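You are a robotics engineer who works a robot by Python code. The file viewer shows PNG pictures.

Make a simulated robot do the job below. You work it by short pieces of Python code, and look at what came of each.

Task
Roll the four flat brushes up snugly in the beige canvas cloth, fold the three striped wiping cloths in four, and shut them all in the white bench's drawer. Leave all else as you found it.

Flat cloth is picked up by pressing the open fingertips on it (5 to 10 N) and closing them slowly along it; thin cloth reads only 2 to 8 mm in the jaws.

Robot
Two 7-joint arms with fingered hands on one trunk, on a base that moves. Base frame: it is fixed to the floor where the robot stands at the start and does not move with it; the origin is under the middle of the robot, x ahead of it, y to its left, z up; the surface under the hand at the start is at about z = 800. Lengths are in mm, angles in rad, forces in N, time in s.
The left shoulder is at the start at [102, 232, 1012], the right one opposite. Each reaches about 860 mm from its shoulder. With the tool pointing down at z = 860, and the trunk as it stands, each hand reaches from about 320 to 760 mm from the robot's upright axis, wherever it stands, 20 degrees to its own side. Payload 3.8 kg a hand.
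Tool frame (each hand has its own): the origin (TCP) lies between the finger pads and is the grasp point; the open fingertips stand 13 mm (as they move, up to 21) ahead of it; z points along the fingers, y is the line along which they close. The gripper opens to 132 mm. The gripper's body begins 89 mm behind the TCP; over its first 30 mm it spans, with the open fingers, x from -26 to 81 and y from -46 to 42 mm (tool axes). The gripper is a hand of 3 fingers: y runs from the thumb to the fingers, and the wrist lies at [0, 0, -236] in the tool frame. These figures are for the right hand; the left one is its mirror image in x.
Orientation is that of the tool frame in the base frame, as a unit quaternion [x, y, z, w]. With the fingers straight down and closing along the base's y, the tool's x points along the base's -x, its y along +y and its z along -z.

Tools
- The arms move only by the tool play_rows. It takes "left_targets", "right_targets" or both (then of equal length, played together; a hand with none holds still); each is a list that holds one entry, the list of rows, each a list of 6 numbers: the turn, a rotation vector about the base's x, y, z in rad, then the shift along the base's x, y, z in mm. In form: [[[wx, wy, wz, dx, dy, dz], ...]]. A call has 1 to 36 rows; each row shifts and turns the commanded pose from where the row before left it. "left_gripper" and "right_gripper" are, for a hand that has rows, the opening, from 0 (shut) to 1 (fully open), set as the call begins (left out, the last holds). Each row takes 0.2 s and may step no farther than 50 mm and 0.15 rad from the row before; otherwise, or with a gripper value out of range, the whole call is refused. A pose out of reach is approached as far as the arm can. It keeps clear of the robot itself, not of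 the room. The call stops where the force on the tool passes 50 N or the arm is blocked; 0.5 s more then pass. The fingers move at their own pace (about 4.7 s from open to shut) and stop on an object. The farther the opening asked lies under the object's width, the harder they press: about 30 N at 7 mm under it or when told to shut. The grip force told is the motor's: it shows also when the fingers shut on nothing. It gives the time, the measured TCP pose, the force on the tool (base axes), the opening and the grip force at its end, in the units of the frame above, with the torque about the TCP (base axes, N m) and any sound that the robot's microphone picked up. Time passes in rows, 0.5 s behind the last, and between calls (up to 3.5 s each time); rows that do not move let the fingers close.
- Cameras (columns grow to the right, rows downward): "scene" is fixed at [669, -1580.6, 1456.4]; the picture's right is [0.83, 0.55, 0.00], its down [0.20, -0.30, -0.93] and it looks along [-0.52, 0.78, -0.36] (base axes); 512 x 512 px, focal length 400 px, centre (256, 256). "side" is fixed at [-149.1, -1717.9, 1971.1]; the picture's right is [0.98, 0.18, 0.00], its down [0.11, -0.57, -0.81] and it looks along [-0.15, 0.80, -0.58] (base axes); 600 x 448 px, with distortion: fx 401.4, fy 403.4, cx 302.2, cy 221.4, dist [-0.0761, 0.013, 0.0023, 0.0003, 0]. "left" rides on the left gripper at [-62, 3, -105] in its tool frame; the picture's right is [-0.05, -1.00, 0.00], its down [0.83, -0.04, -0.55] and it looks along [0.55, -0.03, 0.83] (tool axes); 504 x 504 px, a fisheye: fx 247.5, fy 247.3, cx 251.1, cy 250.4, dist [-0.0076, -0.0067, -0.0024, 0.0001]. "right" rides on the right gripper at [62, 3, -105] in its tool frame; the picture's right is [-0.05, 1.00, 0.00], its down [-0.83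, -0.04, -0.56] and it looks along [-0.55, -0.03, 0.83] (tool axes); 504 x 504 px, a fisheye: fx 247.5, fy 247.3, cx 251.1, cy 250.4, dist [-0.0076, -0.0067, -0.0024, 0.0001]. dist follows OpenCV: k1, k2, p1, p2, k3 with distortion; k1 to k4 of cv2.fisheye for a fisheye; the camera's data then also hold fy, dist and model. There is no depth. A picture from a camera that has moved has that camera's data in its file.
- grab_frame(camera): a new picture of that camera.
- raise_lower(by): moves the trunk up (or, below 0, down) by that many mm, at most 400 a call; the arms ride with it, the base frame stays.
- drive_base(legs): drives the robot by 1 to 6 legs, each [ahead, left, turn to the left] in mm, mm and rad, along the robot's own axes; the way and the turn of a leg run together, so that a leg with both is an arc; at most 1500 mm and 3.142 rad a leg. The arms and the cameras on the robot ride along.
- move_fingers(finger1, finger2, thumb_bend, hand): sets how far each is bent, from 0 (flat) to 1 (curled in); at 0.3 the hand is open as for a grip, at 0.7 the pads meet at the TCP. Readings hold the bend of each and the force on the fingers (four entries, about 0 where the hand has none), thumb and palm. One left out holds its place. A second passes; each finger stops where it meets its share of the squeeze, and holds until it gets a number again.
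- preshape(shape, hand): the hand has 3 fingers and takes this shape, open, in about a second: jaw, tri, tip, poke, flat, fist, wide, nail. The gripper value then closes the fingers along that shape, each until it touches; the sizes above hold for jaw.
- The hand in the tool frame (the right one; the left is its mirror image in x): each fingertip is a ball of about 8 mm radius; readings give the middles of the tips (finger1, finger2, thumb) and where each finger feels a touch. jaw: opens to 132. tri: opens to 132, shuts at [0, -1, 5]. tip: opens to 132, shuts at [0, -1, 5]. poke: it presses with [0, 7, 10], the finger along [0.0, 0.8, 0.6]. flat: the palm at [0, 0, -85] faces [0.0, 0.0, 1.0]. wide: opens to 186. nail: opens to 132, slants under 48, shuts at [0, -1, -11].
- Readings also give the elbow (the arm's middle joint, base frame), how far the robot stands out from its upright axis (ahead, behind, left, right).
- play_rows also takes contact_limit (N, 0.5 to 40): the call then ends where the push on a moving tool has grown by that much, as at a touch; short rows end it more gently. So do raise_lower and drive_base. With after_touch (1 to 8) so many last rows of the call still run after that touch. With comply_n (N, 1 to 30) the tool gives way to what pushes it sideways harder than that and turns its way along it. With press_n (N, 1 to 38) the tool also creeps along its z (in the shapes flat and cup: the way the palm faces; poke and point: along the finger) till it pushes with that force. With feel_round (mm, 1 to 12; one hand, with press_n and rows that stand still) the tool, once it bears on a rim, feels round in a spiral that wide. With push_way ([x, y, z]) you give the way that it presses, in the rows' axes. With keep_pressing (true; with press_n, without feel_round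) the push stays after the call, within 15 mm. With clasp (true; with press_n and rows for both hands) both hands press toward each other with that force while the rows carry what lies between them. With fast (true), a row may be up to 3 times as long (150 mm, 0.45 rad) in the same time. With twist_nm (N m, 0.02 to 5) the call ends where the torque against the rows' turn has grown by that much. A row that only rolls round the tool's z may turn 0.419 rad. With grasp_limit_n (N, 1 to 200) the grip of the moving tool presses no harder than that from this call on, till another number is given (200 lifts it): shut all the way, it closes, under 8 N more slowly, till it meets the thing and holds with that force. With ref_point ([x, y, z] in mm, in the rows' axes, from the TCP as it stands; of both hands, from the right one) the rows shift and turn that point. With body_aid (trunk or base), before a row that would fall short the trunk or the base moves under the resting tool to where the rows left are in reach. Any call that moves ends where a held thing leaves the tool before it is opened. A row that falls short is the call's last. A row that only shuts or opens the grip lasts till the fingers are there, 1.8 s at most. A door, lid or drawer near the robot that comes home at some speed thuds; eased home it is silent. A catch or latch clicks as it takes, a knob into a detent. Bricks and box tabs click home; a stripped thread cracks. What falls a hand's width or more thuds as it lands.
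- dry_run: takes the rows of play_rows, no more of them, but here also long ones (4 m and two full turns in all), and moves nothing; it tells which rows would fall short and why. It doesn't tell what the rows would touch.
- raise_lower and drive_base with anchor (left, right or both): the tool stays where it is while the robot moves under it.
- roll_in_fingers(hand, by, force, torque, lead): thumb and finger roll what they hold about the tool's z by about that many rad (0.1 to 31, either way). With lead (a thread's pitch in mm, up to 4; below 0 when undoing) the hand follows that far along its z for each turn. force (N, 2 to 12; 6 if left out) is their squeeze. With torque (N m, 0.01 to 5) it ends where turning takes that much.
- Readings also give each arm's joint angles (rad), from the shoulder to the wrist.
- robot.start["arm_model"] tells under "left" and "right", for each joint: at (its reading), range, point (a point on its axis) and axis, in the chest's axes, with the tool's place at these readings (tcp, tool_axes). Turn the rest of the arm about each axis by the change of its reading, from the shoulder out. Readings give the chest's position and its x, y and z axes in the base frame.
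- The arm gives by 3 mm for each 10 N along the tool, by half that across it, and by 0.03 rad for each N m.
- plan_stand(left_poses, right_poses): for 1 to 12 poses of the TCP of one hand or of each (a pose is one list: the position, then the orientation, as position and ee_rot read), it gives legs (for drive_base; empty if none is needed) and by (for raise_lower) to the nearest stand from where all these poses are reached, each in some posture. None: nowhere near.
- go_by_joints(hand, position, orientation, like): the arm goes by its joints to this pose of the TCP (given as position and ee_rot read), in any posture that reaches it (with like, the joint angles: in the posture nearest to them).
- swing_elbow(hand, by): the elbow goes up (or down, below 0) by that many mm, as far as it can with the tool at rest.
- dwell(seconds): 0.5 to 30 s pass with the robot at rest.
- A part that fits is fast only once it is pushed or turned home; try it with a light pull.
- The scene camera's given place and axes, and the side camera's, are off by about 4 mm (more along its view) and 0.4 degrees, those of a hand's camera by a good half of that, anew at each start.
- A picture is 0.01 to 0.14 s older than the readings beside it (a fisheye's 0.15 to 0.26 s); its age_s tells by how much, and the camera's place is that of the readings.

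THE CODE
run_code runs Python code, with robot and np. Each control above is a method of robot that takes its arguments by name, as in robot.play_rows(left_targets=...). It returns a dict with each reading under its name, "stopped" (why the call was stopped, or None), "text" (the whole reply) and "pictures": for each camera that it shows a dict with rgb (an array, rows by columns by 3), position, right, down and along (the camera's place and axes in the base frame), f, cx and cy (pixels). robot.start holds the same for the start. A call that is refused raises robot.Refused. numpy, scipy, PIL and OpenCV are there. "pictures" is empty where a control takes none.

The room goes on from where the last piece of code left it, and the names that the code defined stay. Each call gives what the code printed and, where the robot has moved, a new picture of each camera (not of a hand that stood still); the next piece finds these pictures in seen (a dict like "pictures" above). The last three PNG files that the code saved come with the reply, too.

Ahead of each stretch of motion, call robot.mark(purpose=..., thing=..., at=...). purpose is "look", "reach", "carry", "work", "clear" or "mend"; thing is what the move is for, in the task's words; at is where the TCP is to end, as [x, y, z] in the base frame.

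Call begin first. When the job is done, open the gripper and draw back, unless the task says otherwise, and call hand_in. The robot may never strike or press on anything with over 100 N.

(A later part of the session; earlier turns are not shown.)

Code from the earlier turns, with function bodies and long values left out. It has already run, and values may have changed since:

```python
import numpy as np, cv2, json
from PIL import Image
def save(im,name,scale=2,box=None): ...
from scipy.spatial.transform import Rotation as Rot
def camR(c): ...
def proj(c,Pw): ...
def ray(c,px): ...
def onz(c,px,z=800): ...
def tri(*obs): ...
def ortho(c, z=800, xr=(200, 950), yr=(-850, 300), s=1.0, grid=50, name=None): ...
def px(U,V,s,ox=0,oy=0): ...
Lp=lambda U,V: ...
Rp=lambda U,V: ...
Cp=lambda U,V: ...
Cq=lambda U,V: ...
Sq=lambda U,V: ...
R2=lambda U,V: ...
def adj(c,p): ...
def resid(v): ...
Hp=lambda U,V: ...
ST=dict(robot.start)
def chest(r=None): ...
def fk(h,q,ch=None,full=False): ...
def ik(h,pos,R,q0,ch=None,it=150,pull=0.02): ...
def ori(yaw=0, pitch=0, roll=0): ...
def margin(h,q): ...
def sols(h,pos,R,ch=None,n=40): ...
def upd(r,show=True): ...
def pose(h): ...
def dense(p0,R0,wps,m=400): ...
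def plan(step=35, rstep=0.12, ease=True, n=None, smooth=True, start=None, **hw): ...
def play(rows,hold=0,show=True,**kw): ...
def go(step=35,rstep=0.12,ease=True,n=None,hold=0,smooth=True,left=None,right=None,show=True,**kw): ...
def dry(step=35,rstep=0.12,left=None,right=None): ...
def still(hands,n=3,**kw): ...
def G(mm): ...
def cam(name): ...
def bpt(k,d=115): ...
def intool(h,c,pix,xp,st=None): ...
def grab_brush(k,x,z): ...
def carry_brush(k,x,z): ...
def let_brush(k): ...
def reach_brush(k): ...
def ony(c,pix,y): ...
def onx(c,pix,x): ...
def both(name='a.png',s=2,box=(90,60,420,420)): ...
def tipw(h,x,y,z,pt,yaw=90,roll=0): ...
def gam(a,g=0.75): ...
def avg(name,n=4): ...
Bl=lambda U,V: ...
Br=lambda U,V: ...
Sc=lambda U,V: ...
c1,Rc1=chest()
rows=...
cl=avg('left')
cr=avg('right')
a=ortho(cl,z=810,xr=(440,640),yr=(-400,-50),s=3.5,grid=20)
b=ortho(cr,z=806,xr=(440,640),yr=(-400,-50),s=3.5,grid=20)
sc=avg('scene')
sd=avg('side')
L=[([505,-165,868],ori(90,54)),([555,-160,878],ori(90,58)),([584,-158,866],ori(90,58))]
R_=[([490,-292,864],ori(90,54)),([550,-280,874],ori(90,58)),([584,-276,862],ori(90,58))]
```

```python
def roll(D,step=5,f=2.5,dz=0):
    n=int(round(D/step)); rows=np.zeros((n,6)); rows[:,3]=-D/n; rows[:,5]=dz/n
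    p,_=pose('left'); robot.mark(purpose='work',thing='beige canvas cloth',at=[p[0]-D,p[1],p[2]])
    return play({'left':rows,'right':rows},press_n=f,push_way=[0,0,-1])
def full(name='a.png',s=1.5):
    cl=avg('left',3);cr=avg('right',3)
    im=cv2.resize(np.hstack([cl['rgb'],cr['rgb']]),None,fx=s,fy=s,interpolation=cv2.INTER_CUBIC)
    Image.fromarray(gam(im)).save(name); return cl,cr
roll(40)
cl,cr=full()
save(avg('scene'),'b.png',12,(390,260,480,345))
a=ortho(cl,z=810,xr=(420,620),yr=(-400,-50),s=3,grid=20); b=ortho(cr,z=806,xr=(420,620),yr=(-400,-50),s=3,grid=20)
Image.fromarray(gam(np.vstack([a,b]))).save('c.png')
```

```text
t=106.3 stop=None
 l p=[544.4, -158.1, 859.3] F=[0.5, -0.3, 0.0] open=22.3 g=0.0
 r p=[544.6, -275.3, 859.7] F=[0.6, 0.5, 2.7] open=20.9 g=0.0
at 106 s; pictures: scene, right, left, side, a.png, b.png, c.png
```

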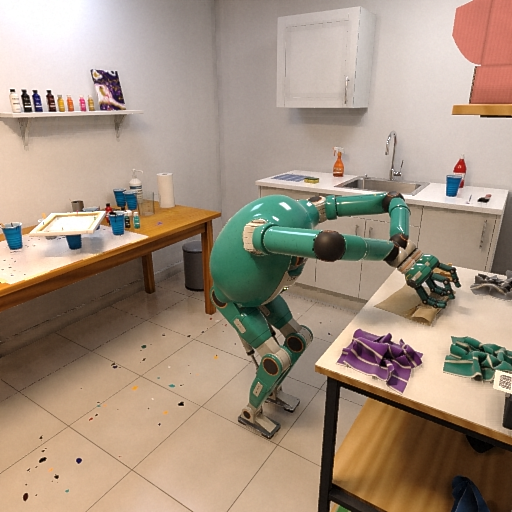

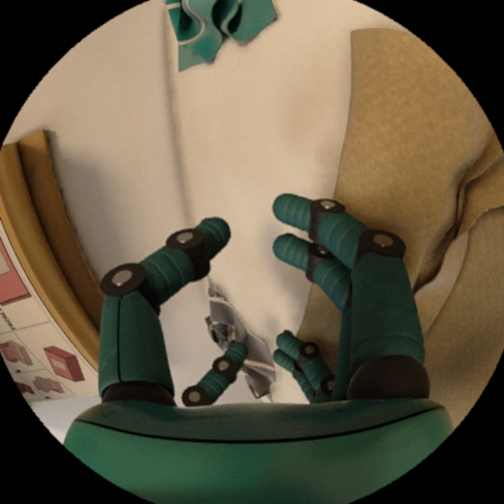

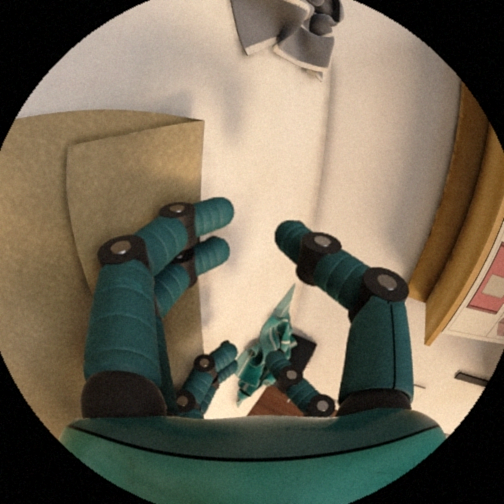

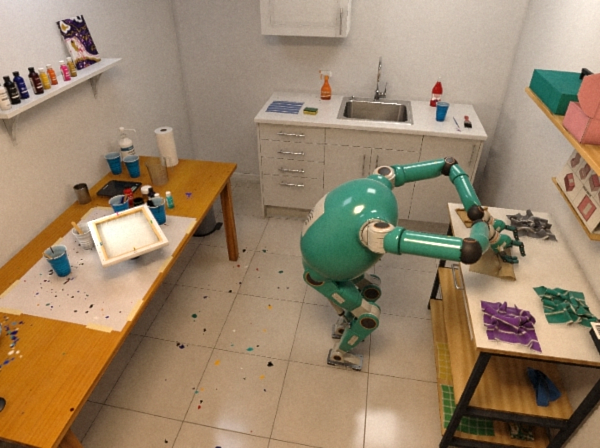

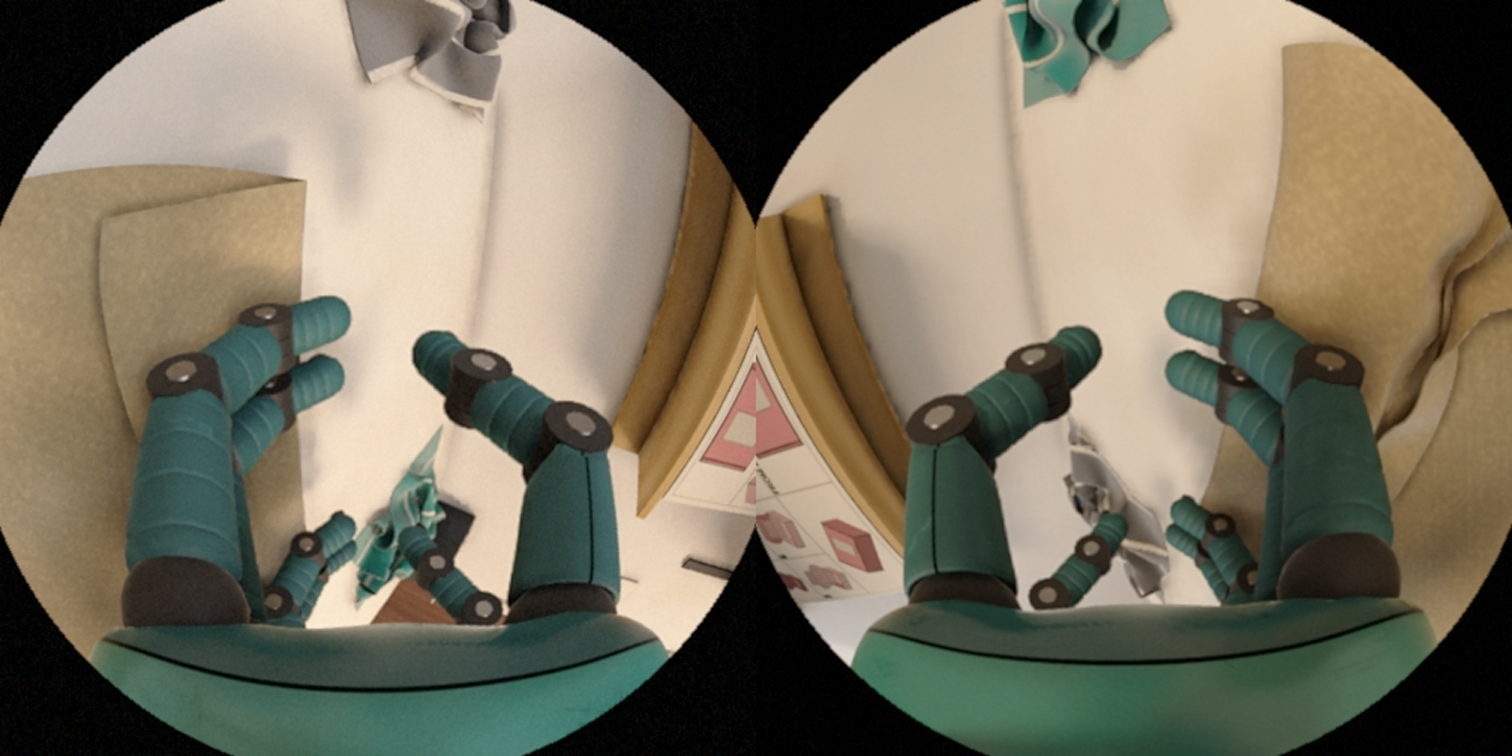

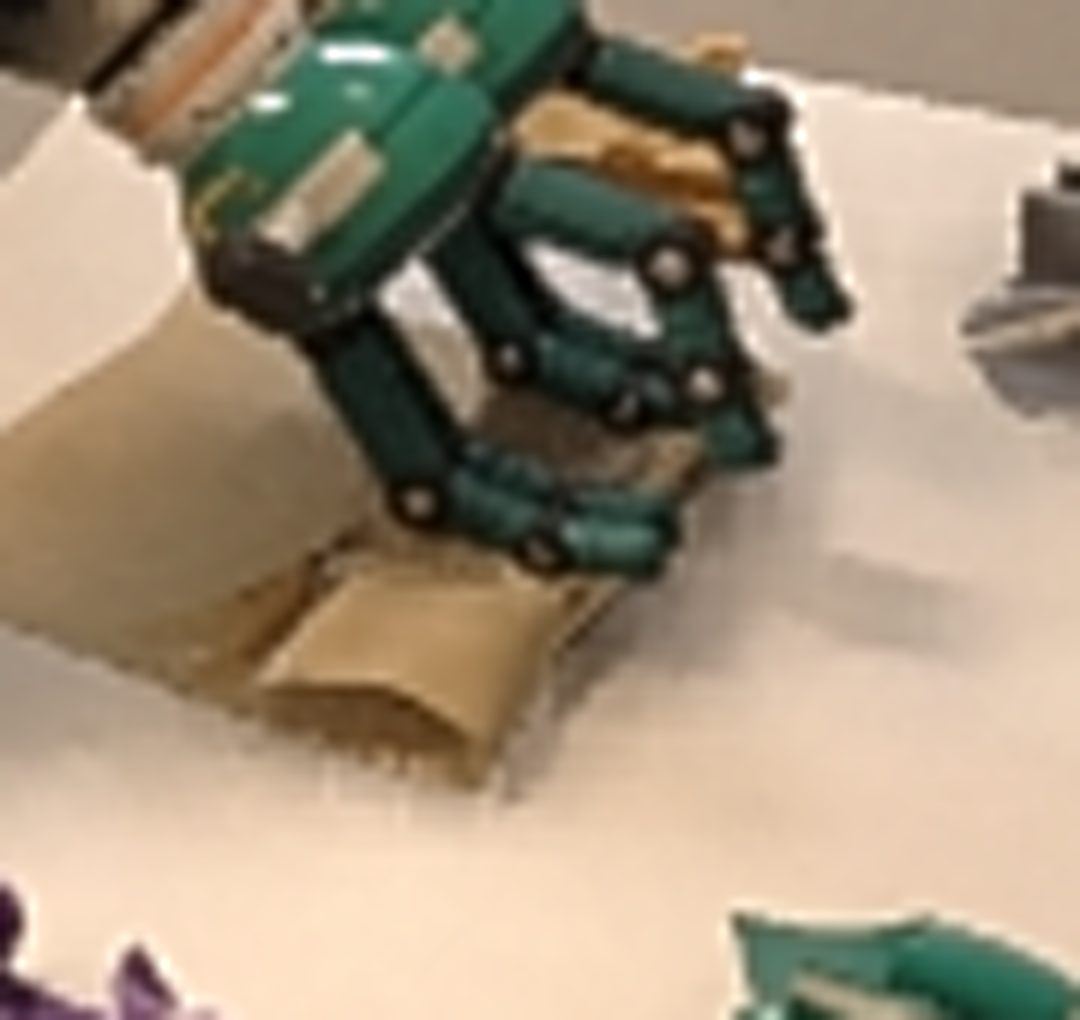

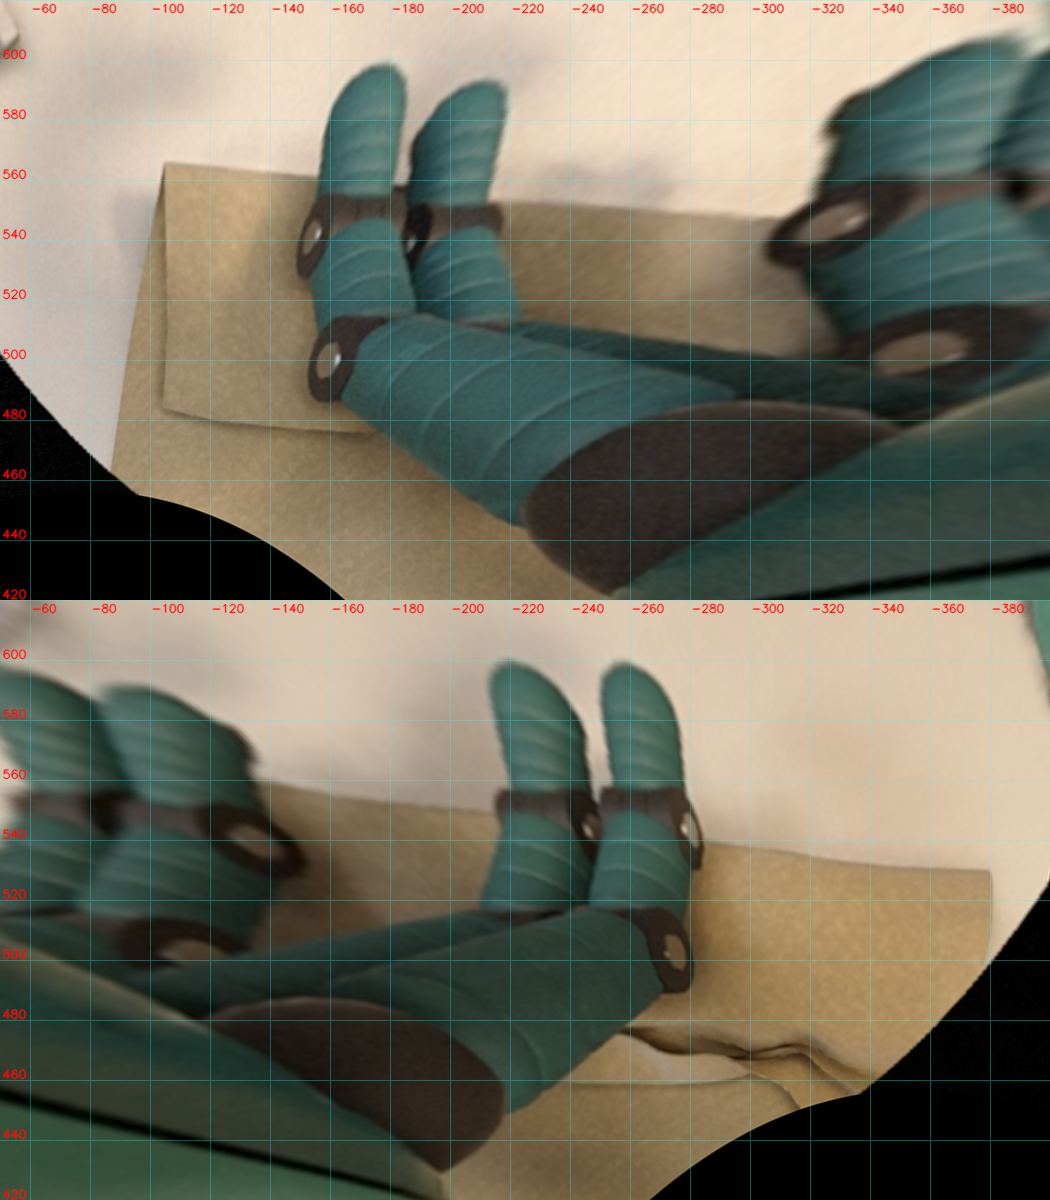

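```python
sc=avg('scene'); sd=avg('side')
Image.fromarray(np.hstack([ortho(sc,z=805,xr=(300,620),yr=(-400,-50),s=2,grid=20),ortho(sd,z=805,xr=(300,620),yr=(-400,-50),s=2,grid=20)])).save('a.png')
save(gam(cr['rgb']),'b.png',4,(320,20,504,380))
save(sd,'c.png',12,(455,225,535,295))
print(ST['left_wrist_torque'],ST['right_wrist_torque'])
```

```text
[0.02, 0.06, 0.08] [-0.06, -0.03, -0.05]
at 106 s; pictures: a.png, b.png, c.png
```

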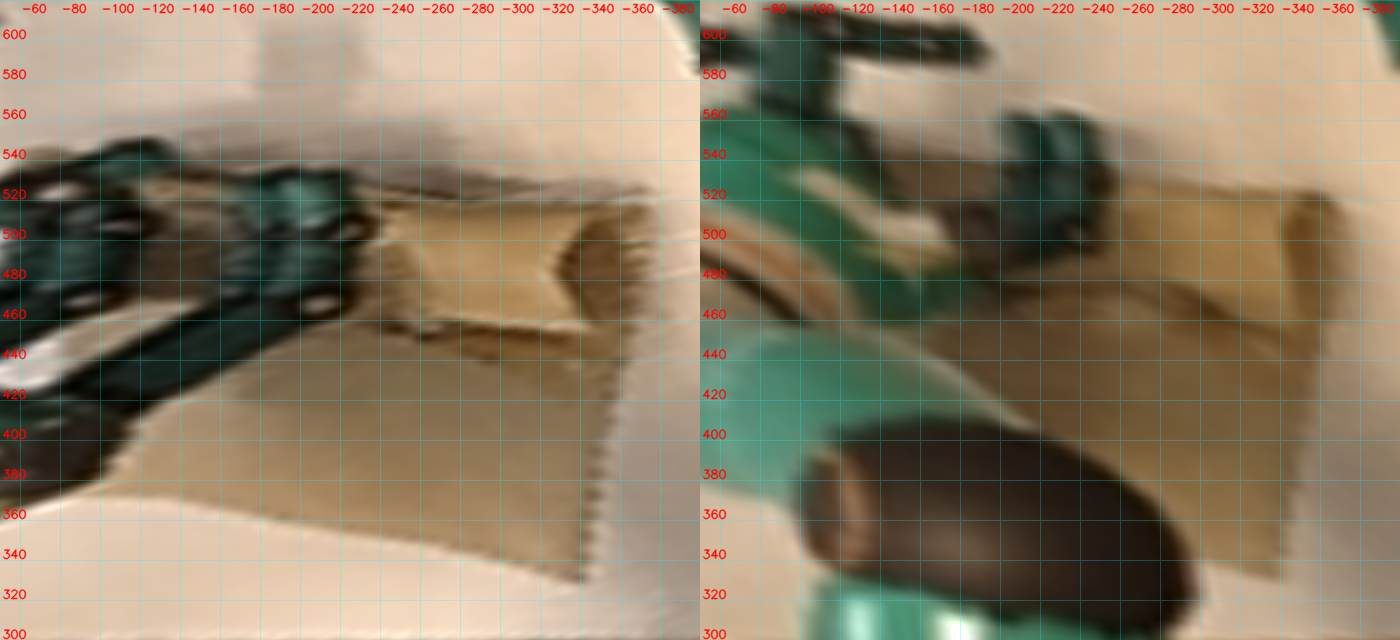

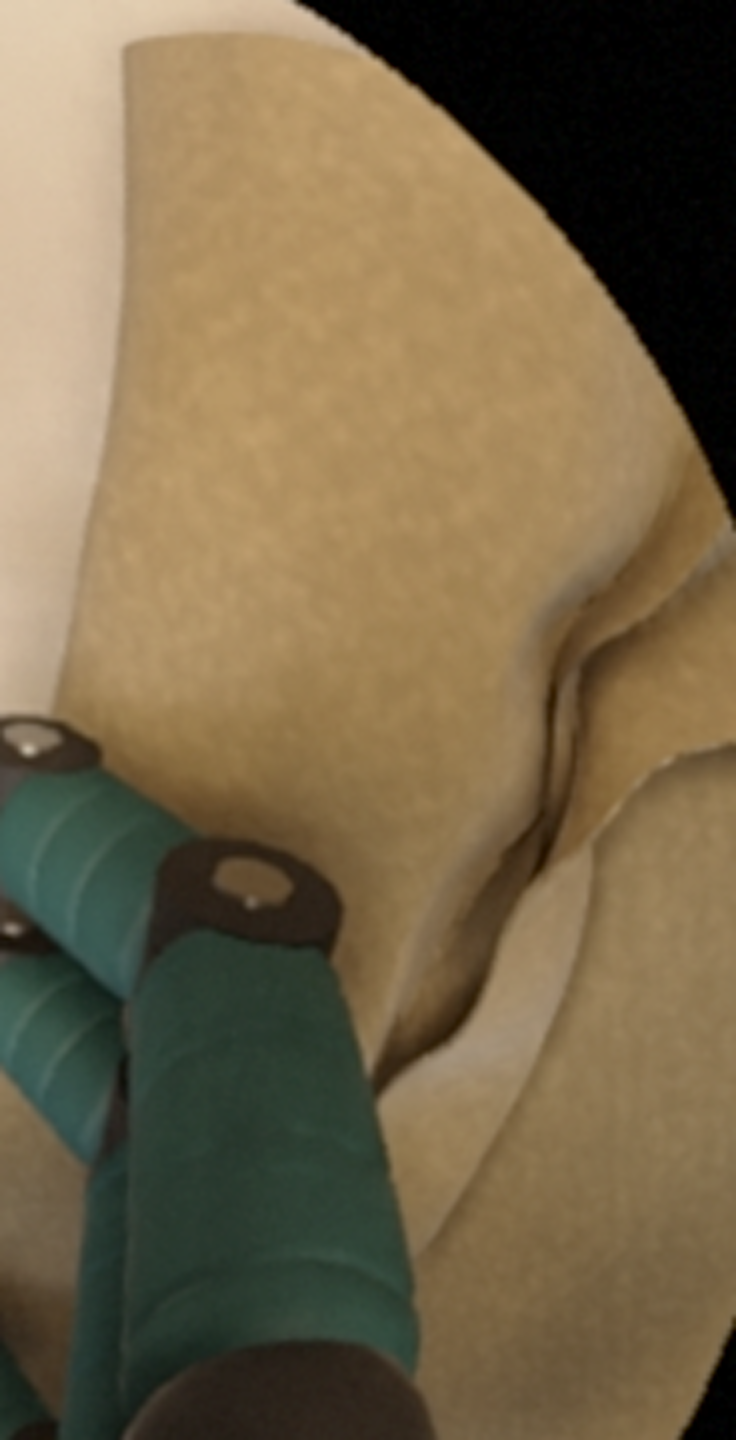

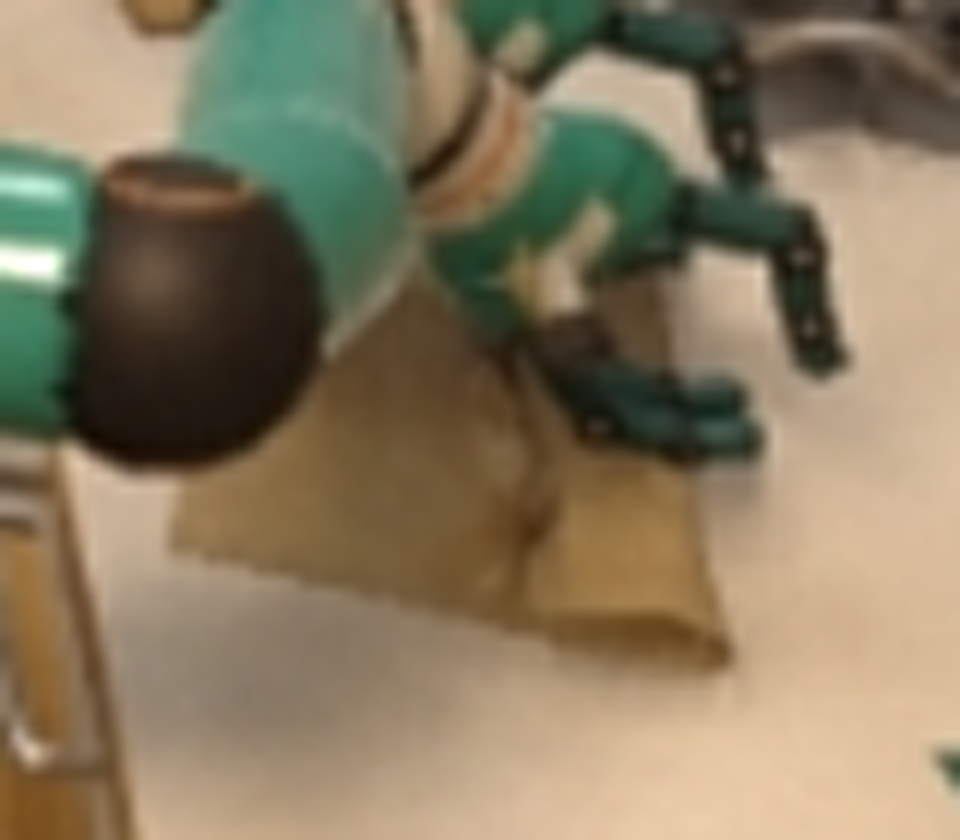

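```python
def Rz(d): return Rot.from_euler('z',d,degrees=True).as_matrix()
RL=Rz(-40)@ori(90,58); RR=Rz(35)@ori(90,55)
L=[([540,-160,878],ori(90,58)),([528,-205,880],Rz(-22)@ori(90,58)),([519,-238,868],RL)]
R_=[([530,-280,882],ori(90,58)),([440,-262,878],Rz(20)@ori(90,56)),([396,-207,842],RR)]
dry(left=L+[([612,-252,860],None)],right=R_+[([396,-207,832],None)],step=25)
for h,w in(('left',L[-1]),('right',R_[-1])):
    q,ep,er,el=ik(h,np.array(w[0],float),w[1],ST[h+'_joint angles']); print(h,q.round(2),round(ep,1),el.round(0))
```

```text
14 rows: every row is in reach
left fingertips at the last pose, as now bent (base frame): [[615.0, -240.0, 843.0], [599.0, -257.0, 841.0], [622.0, -261.0, 874.0]]
right fingertips at the last pose, as now bent (base frame): [[398.0, -221.0, 812.0], [383.0, -202.0, 813.0], [408.0, -199.0, 845.0]]
left [ 2.27  0.99 -1.74  1.72 -2.31  0.48  1.15] 0.0 [ 223.  139. 1080.]
right [ 2.22  1.07 -1.67  2.2   0.57 -0.91 -1.63] 0.0 [ 213. -601. 1070.]
at 106 s; pictures: scene, side
```

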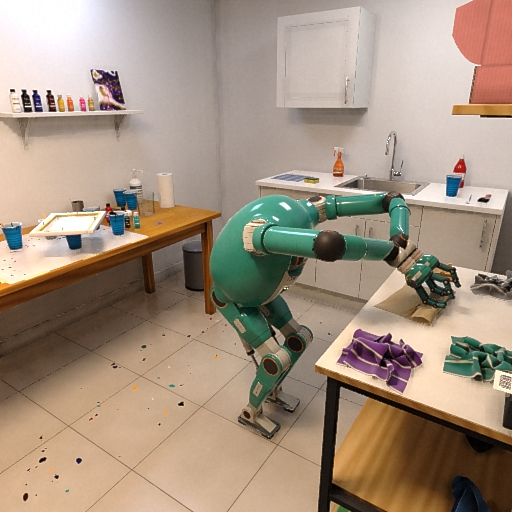

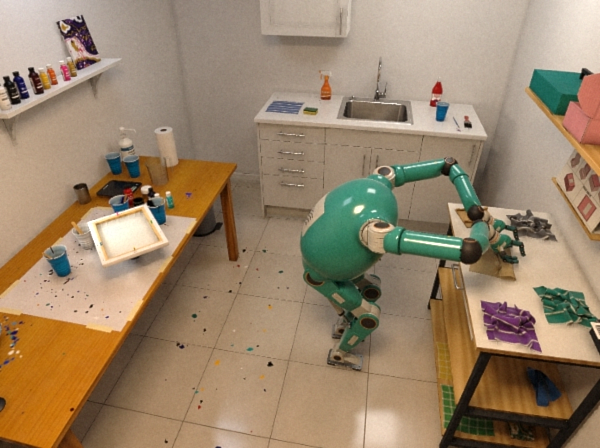

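```python
robot.mark(purpose='mend',thing='beige canvas cloth',at=[396,-207,832])
go(left=L,right=R_,step=25)
cl,cr=full('a.png')
r=still('right',8,press_n=7,push_way=[0,0,-1],keep_pressing=True)
cl=avg('left');cr=avg('right')
a=ortho(cl,z=812,xr=(400,600),yr=(-400,-50),s=3,grid=20); b=ortho(cr,z=808,xr=(400,600),yr=(-400,-50),s=3,grid=20)
Image.fromarray(gam(np.vstack([a,b]))).save('c.png')
save(avg('scene'),'b.png',12,(380,260,470,345))
```

```text
t=108.9 stop=None
 l p=[518.3, -238.4, 867.9] F=[0.3, -0.2, 0.2] open=21.2 g=0.0
 r p=[395.5, -207.8, 840.5] F=[0.2, 0.5, -0.1] open=21.2 g=0.1
t=111.0 stop=None
 l p=[518.0, -238.3, 868.3] F=[0.3, 0.0, 0.3] open=21.2 g=0.1
 r p=[395.9, -207.1, 832.2] F=[-0.6, -1.0, 9.0] open=20.4 g=0.0
at 111 s; pictures: scene, right, left, side, a.png, c.png, b.png
```

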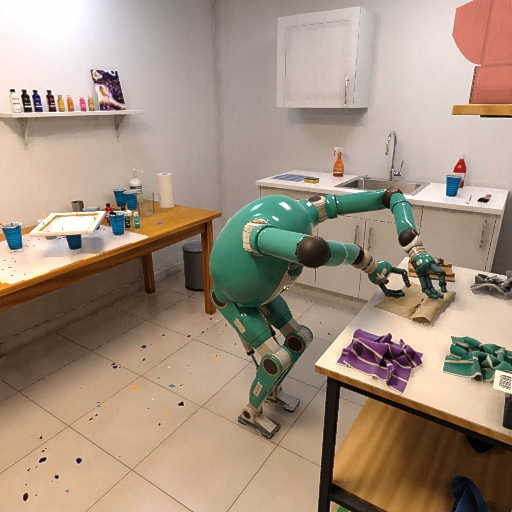

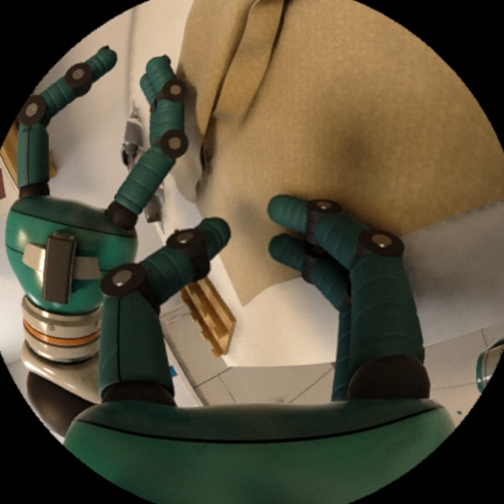

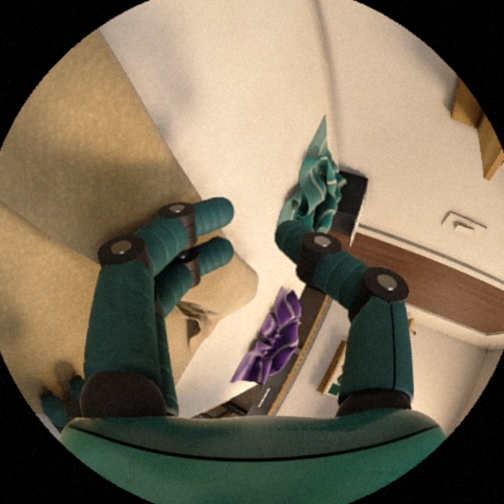

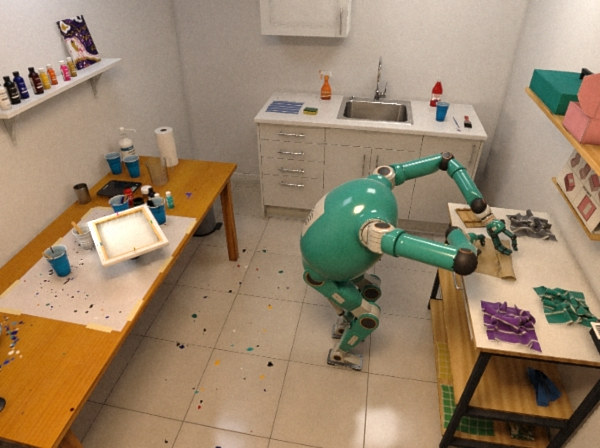

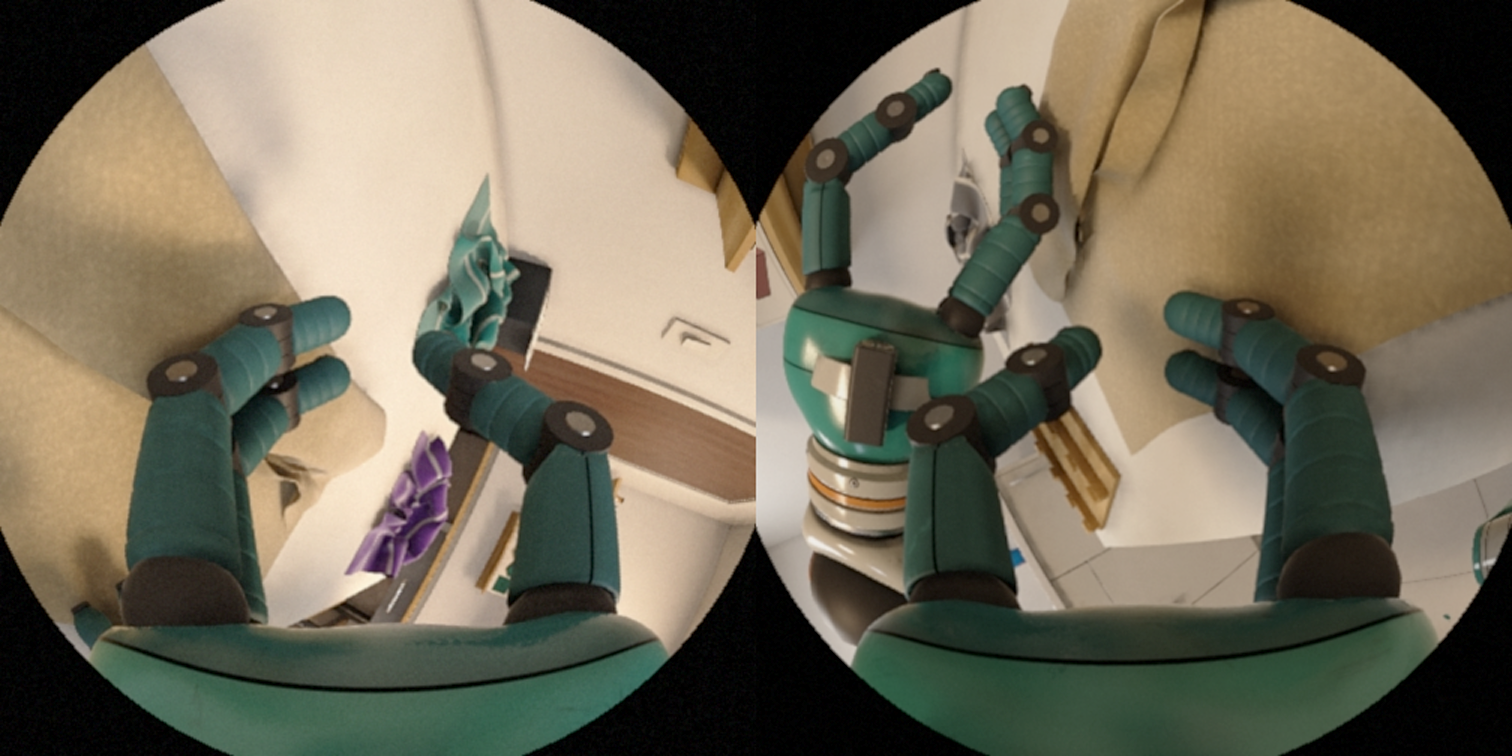

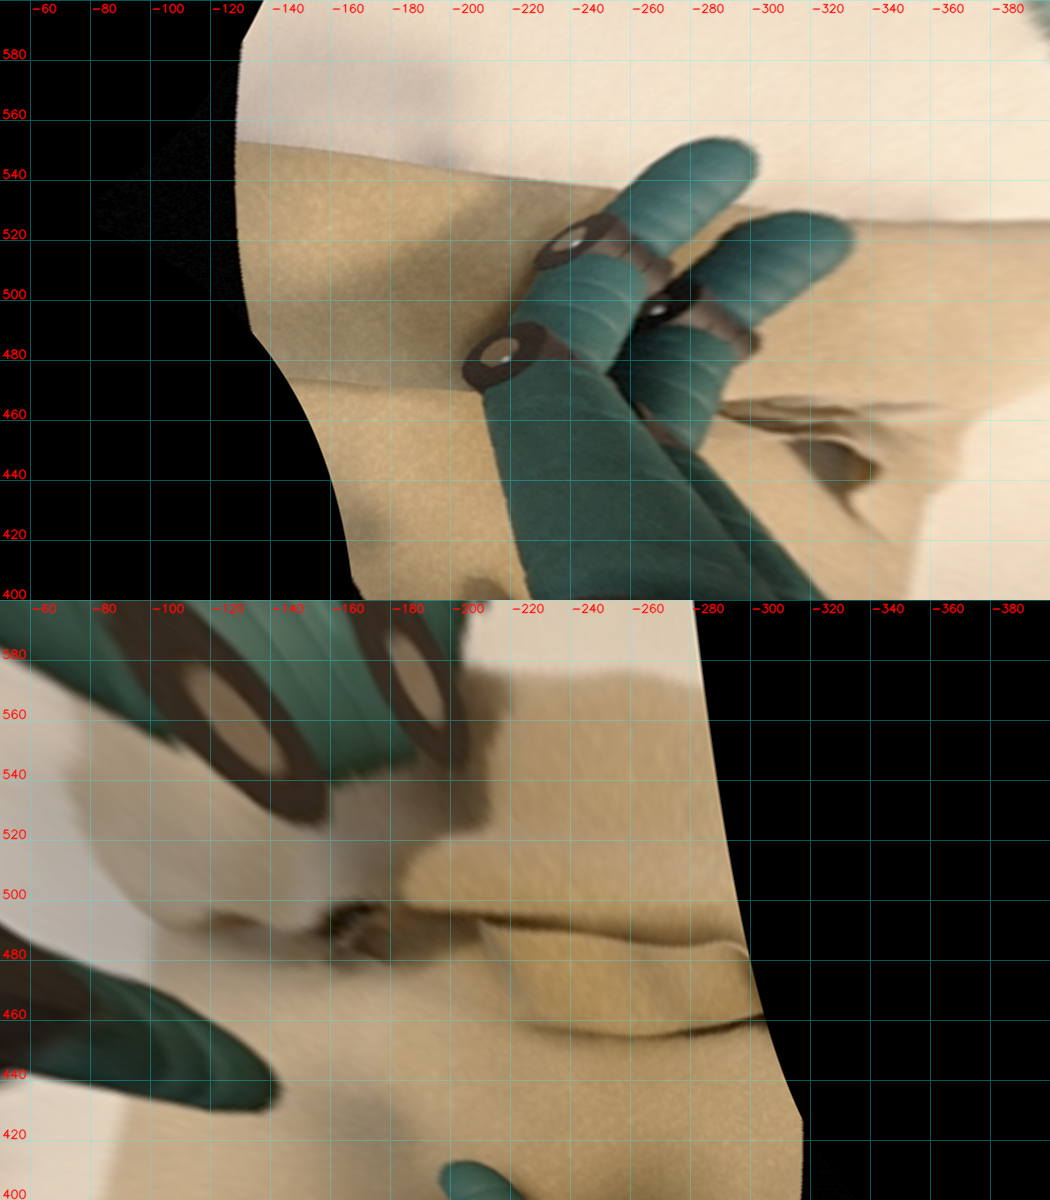

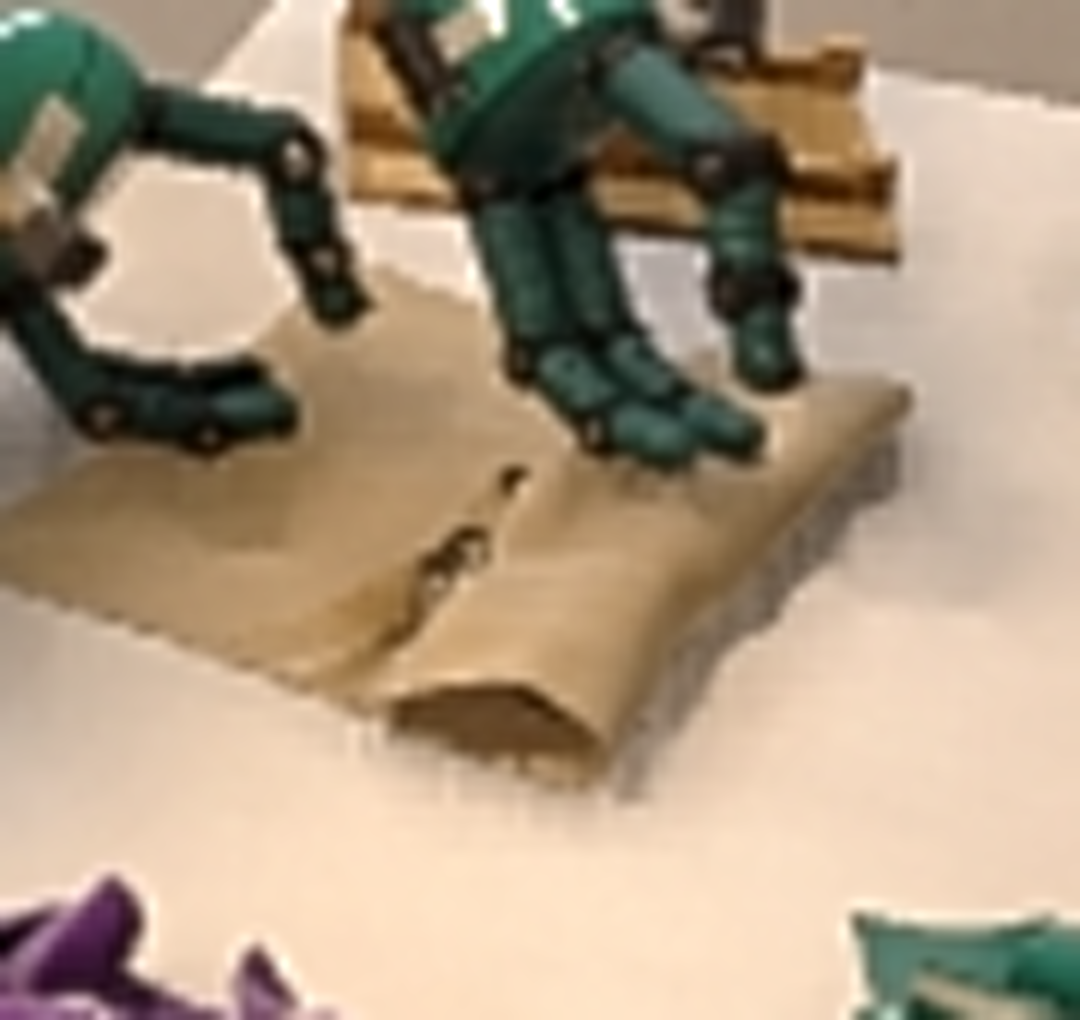

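```python
robot.mark(purpose='mend',thing='beige canvas cloth',at=[574,-246,855])
rows=np.zeros((7,6)); rows[0]=[0,0,0,-4,0,-4]; rows[1,5]=-3
play({'left':rows},press_n=3.5,push_way=[0,0,-1])
rows=np.zeros((13,6)); rows[:,3]=4.2; rows[:,4]=-0.55
play({'left':rows},press_n=3.5,push_way=[0,0,-1])
cl,cr=full('a.png')
a=ortho(cl,z=812,xr=(400,620),yr=(-400,-50),s=3,grid=20); b=ortho(cr,z=808,xr=(400,620),yr=(-400,-50),s=3,grid=20)
Image.fromarray(gam(np.vstack([a,b]))).save('c.png')
save(avg('scene'),'b.png',12,(380,260,480,345))
```

```text
t=112.9 stop=None
 l p=[514.1, -238.2, 852.4] F=[-0.1, 0.4, 2.4] open=20.9 g=0.0
 r p=[396.2, -206.8, 833.3] F=[1.5, 0.0, 7.9] open=20.7 g=0.0
t=116.0 stop=None
 l p=[568.2, -245.6, 851.0] F=[-0.7, 0.3, 2.7] open=20.2 g=0.0
 r p=[395.9, -207.0, 832.8] F=[1.4, -0.3, 7.1] open=20.7 g=0.0
at 116 s; pictures: scene, left, side, a.png, c.png, b.png
```

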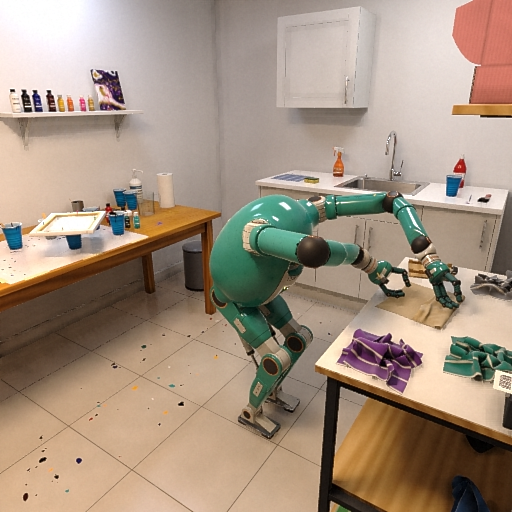

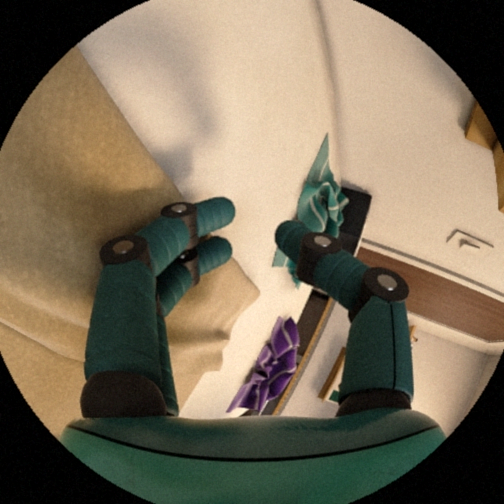

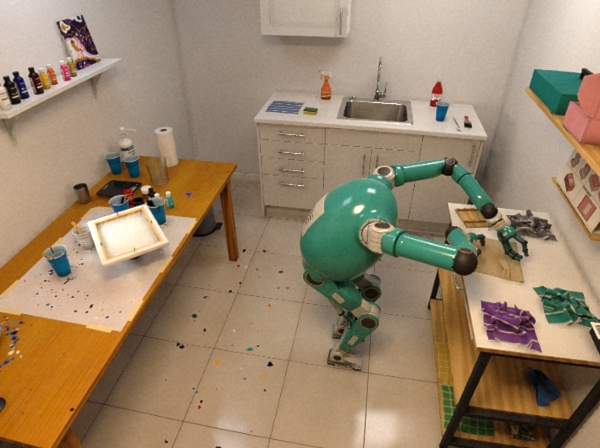

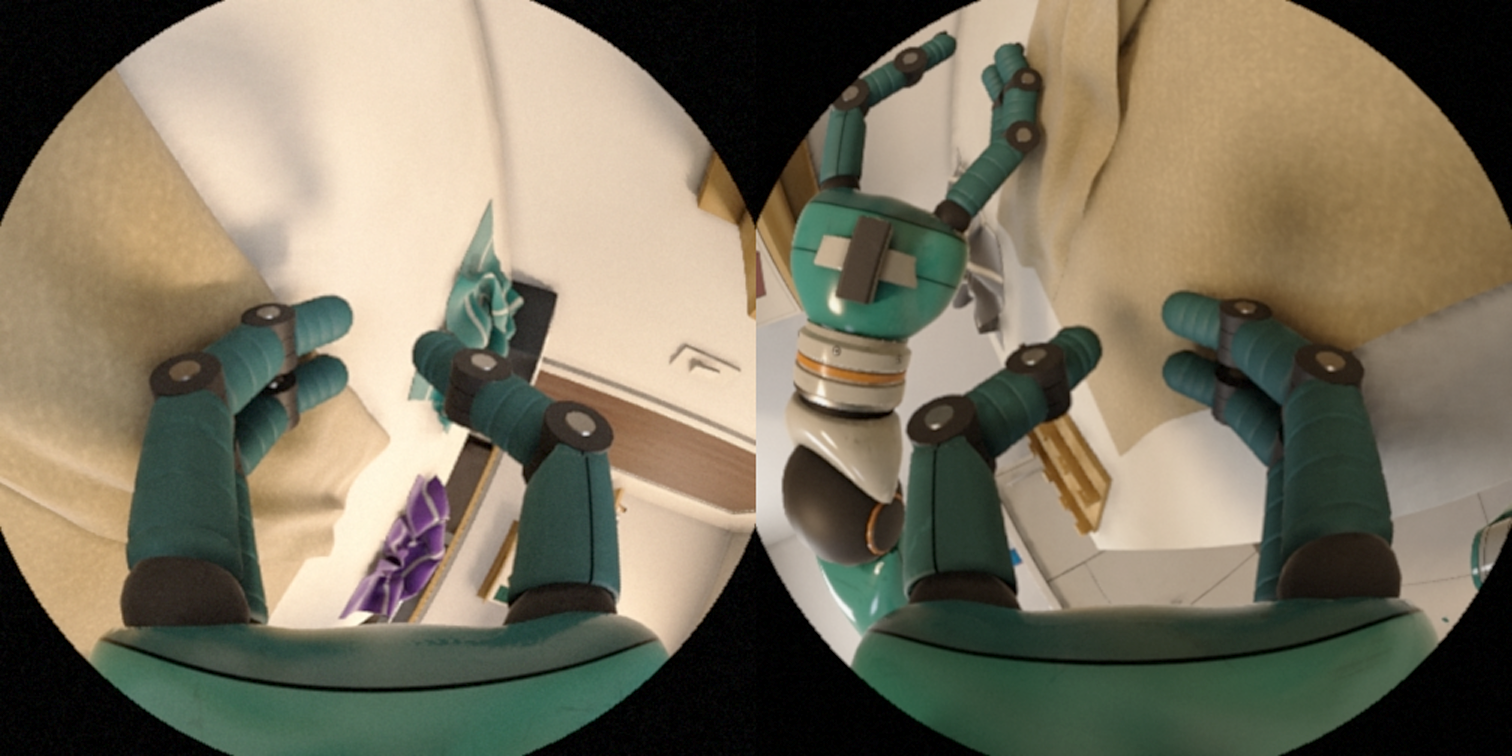

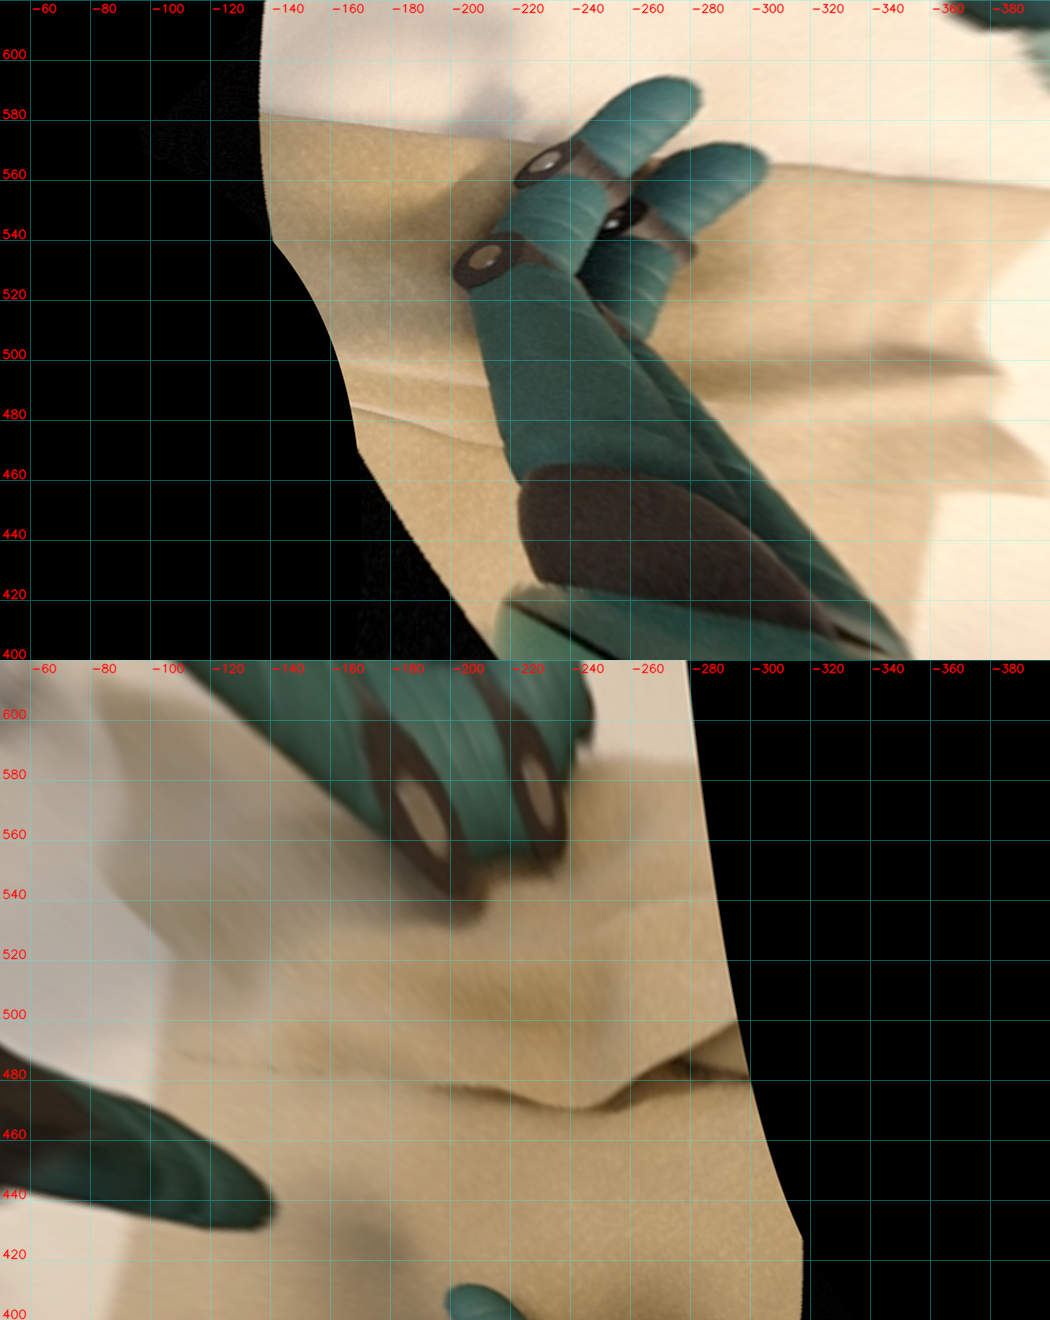

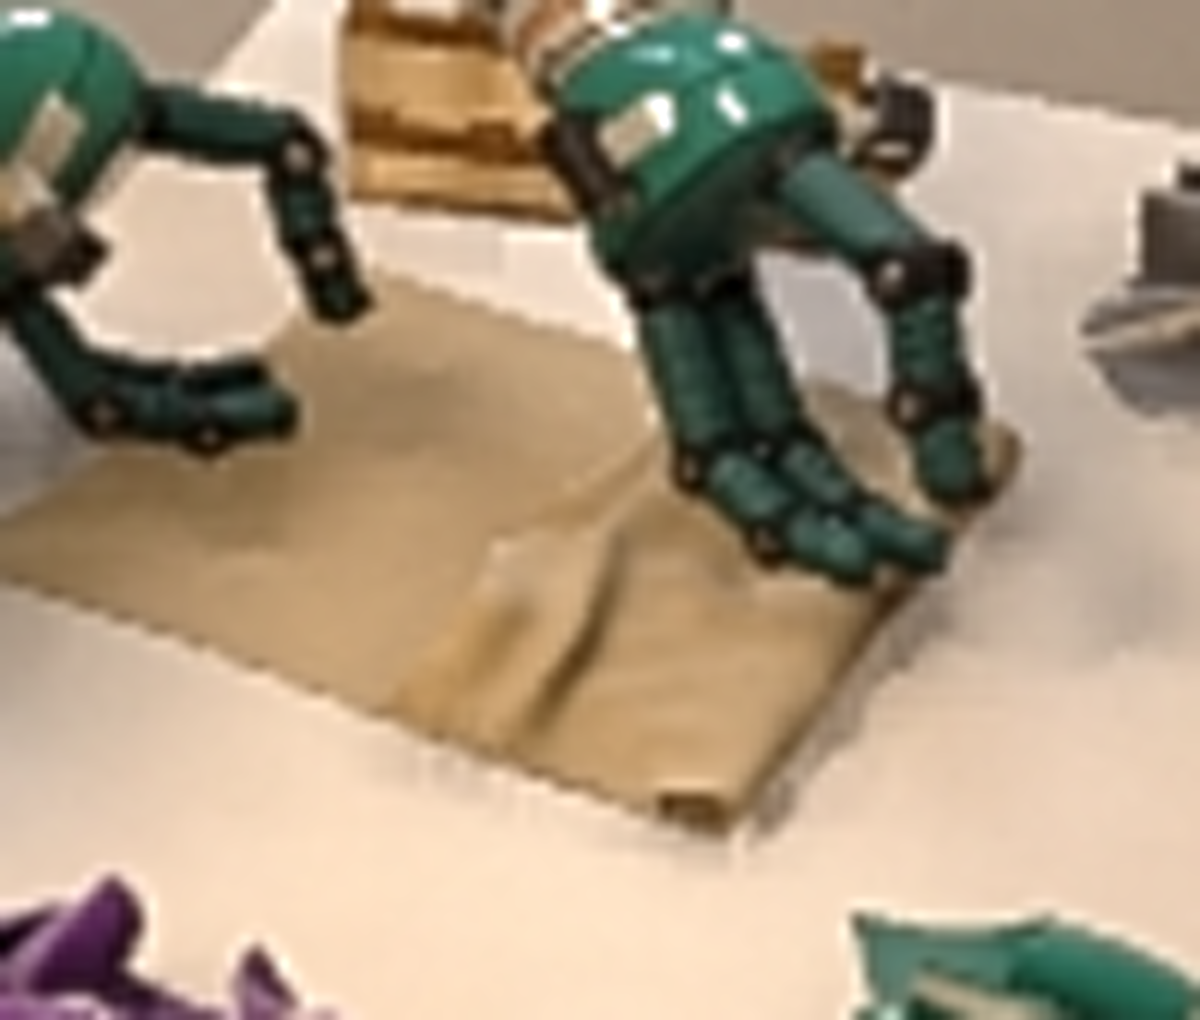

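```python
robot.mark(purpose='mend',thing='beige canvas cloth',at=[616,-252,850])
rows=np.zeros((11,6)); rows[:,3]=4.35; rows[:,4]=-0.55
play({'left':rows},press_n=3.5,push_way=[0,0,-1])
cl,cr=full('a.png')
a=ortho(cl,z=812,xr=(430,650),yr=(-400,-50),s=3,grid=20); b=ortho(cr,z=808,xr=(430,650),yr=(-400,-50),s=3,grid=20)
Image.fromarray(gam(np.vstack([a,b]))).save('c.png')
save(avg('scene'),'b.png',12,(385,260,485,345))
```

```text
t=118.6 stop=None
 l p=[615.8, -252.6, 850.4] F=[0.5, -0.5, 2.3] open=20.9 g=0.1
 r p=[396.0, -206.9, 833.1] F=[1.0, 0.3, 7.4] open=21.1 g=0.1
at 119 s; pictures: scene, left, side, a.png, c.png, b.png
```

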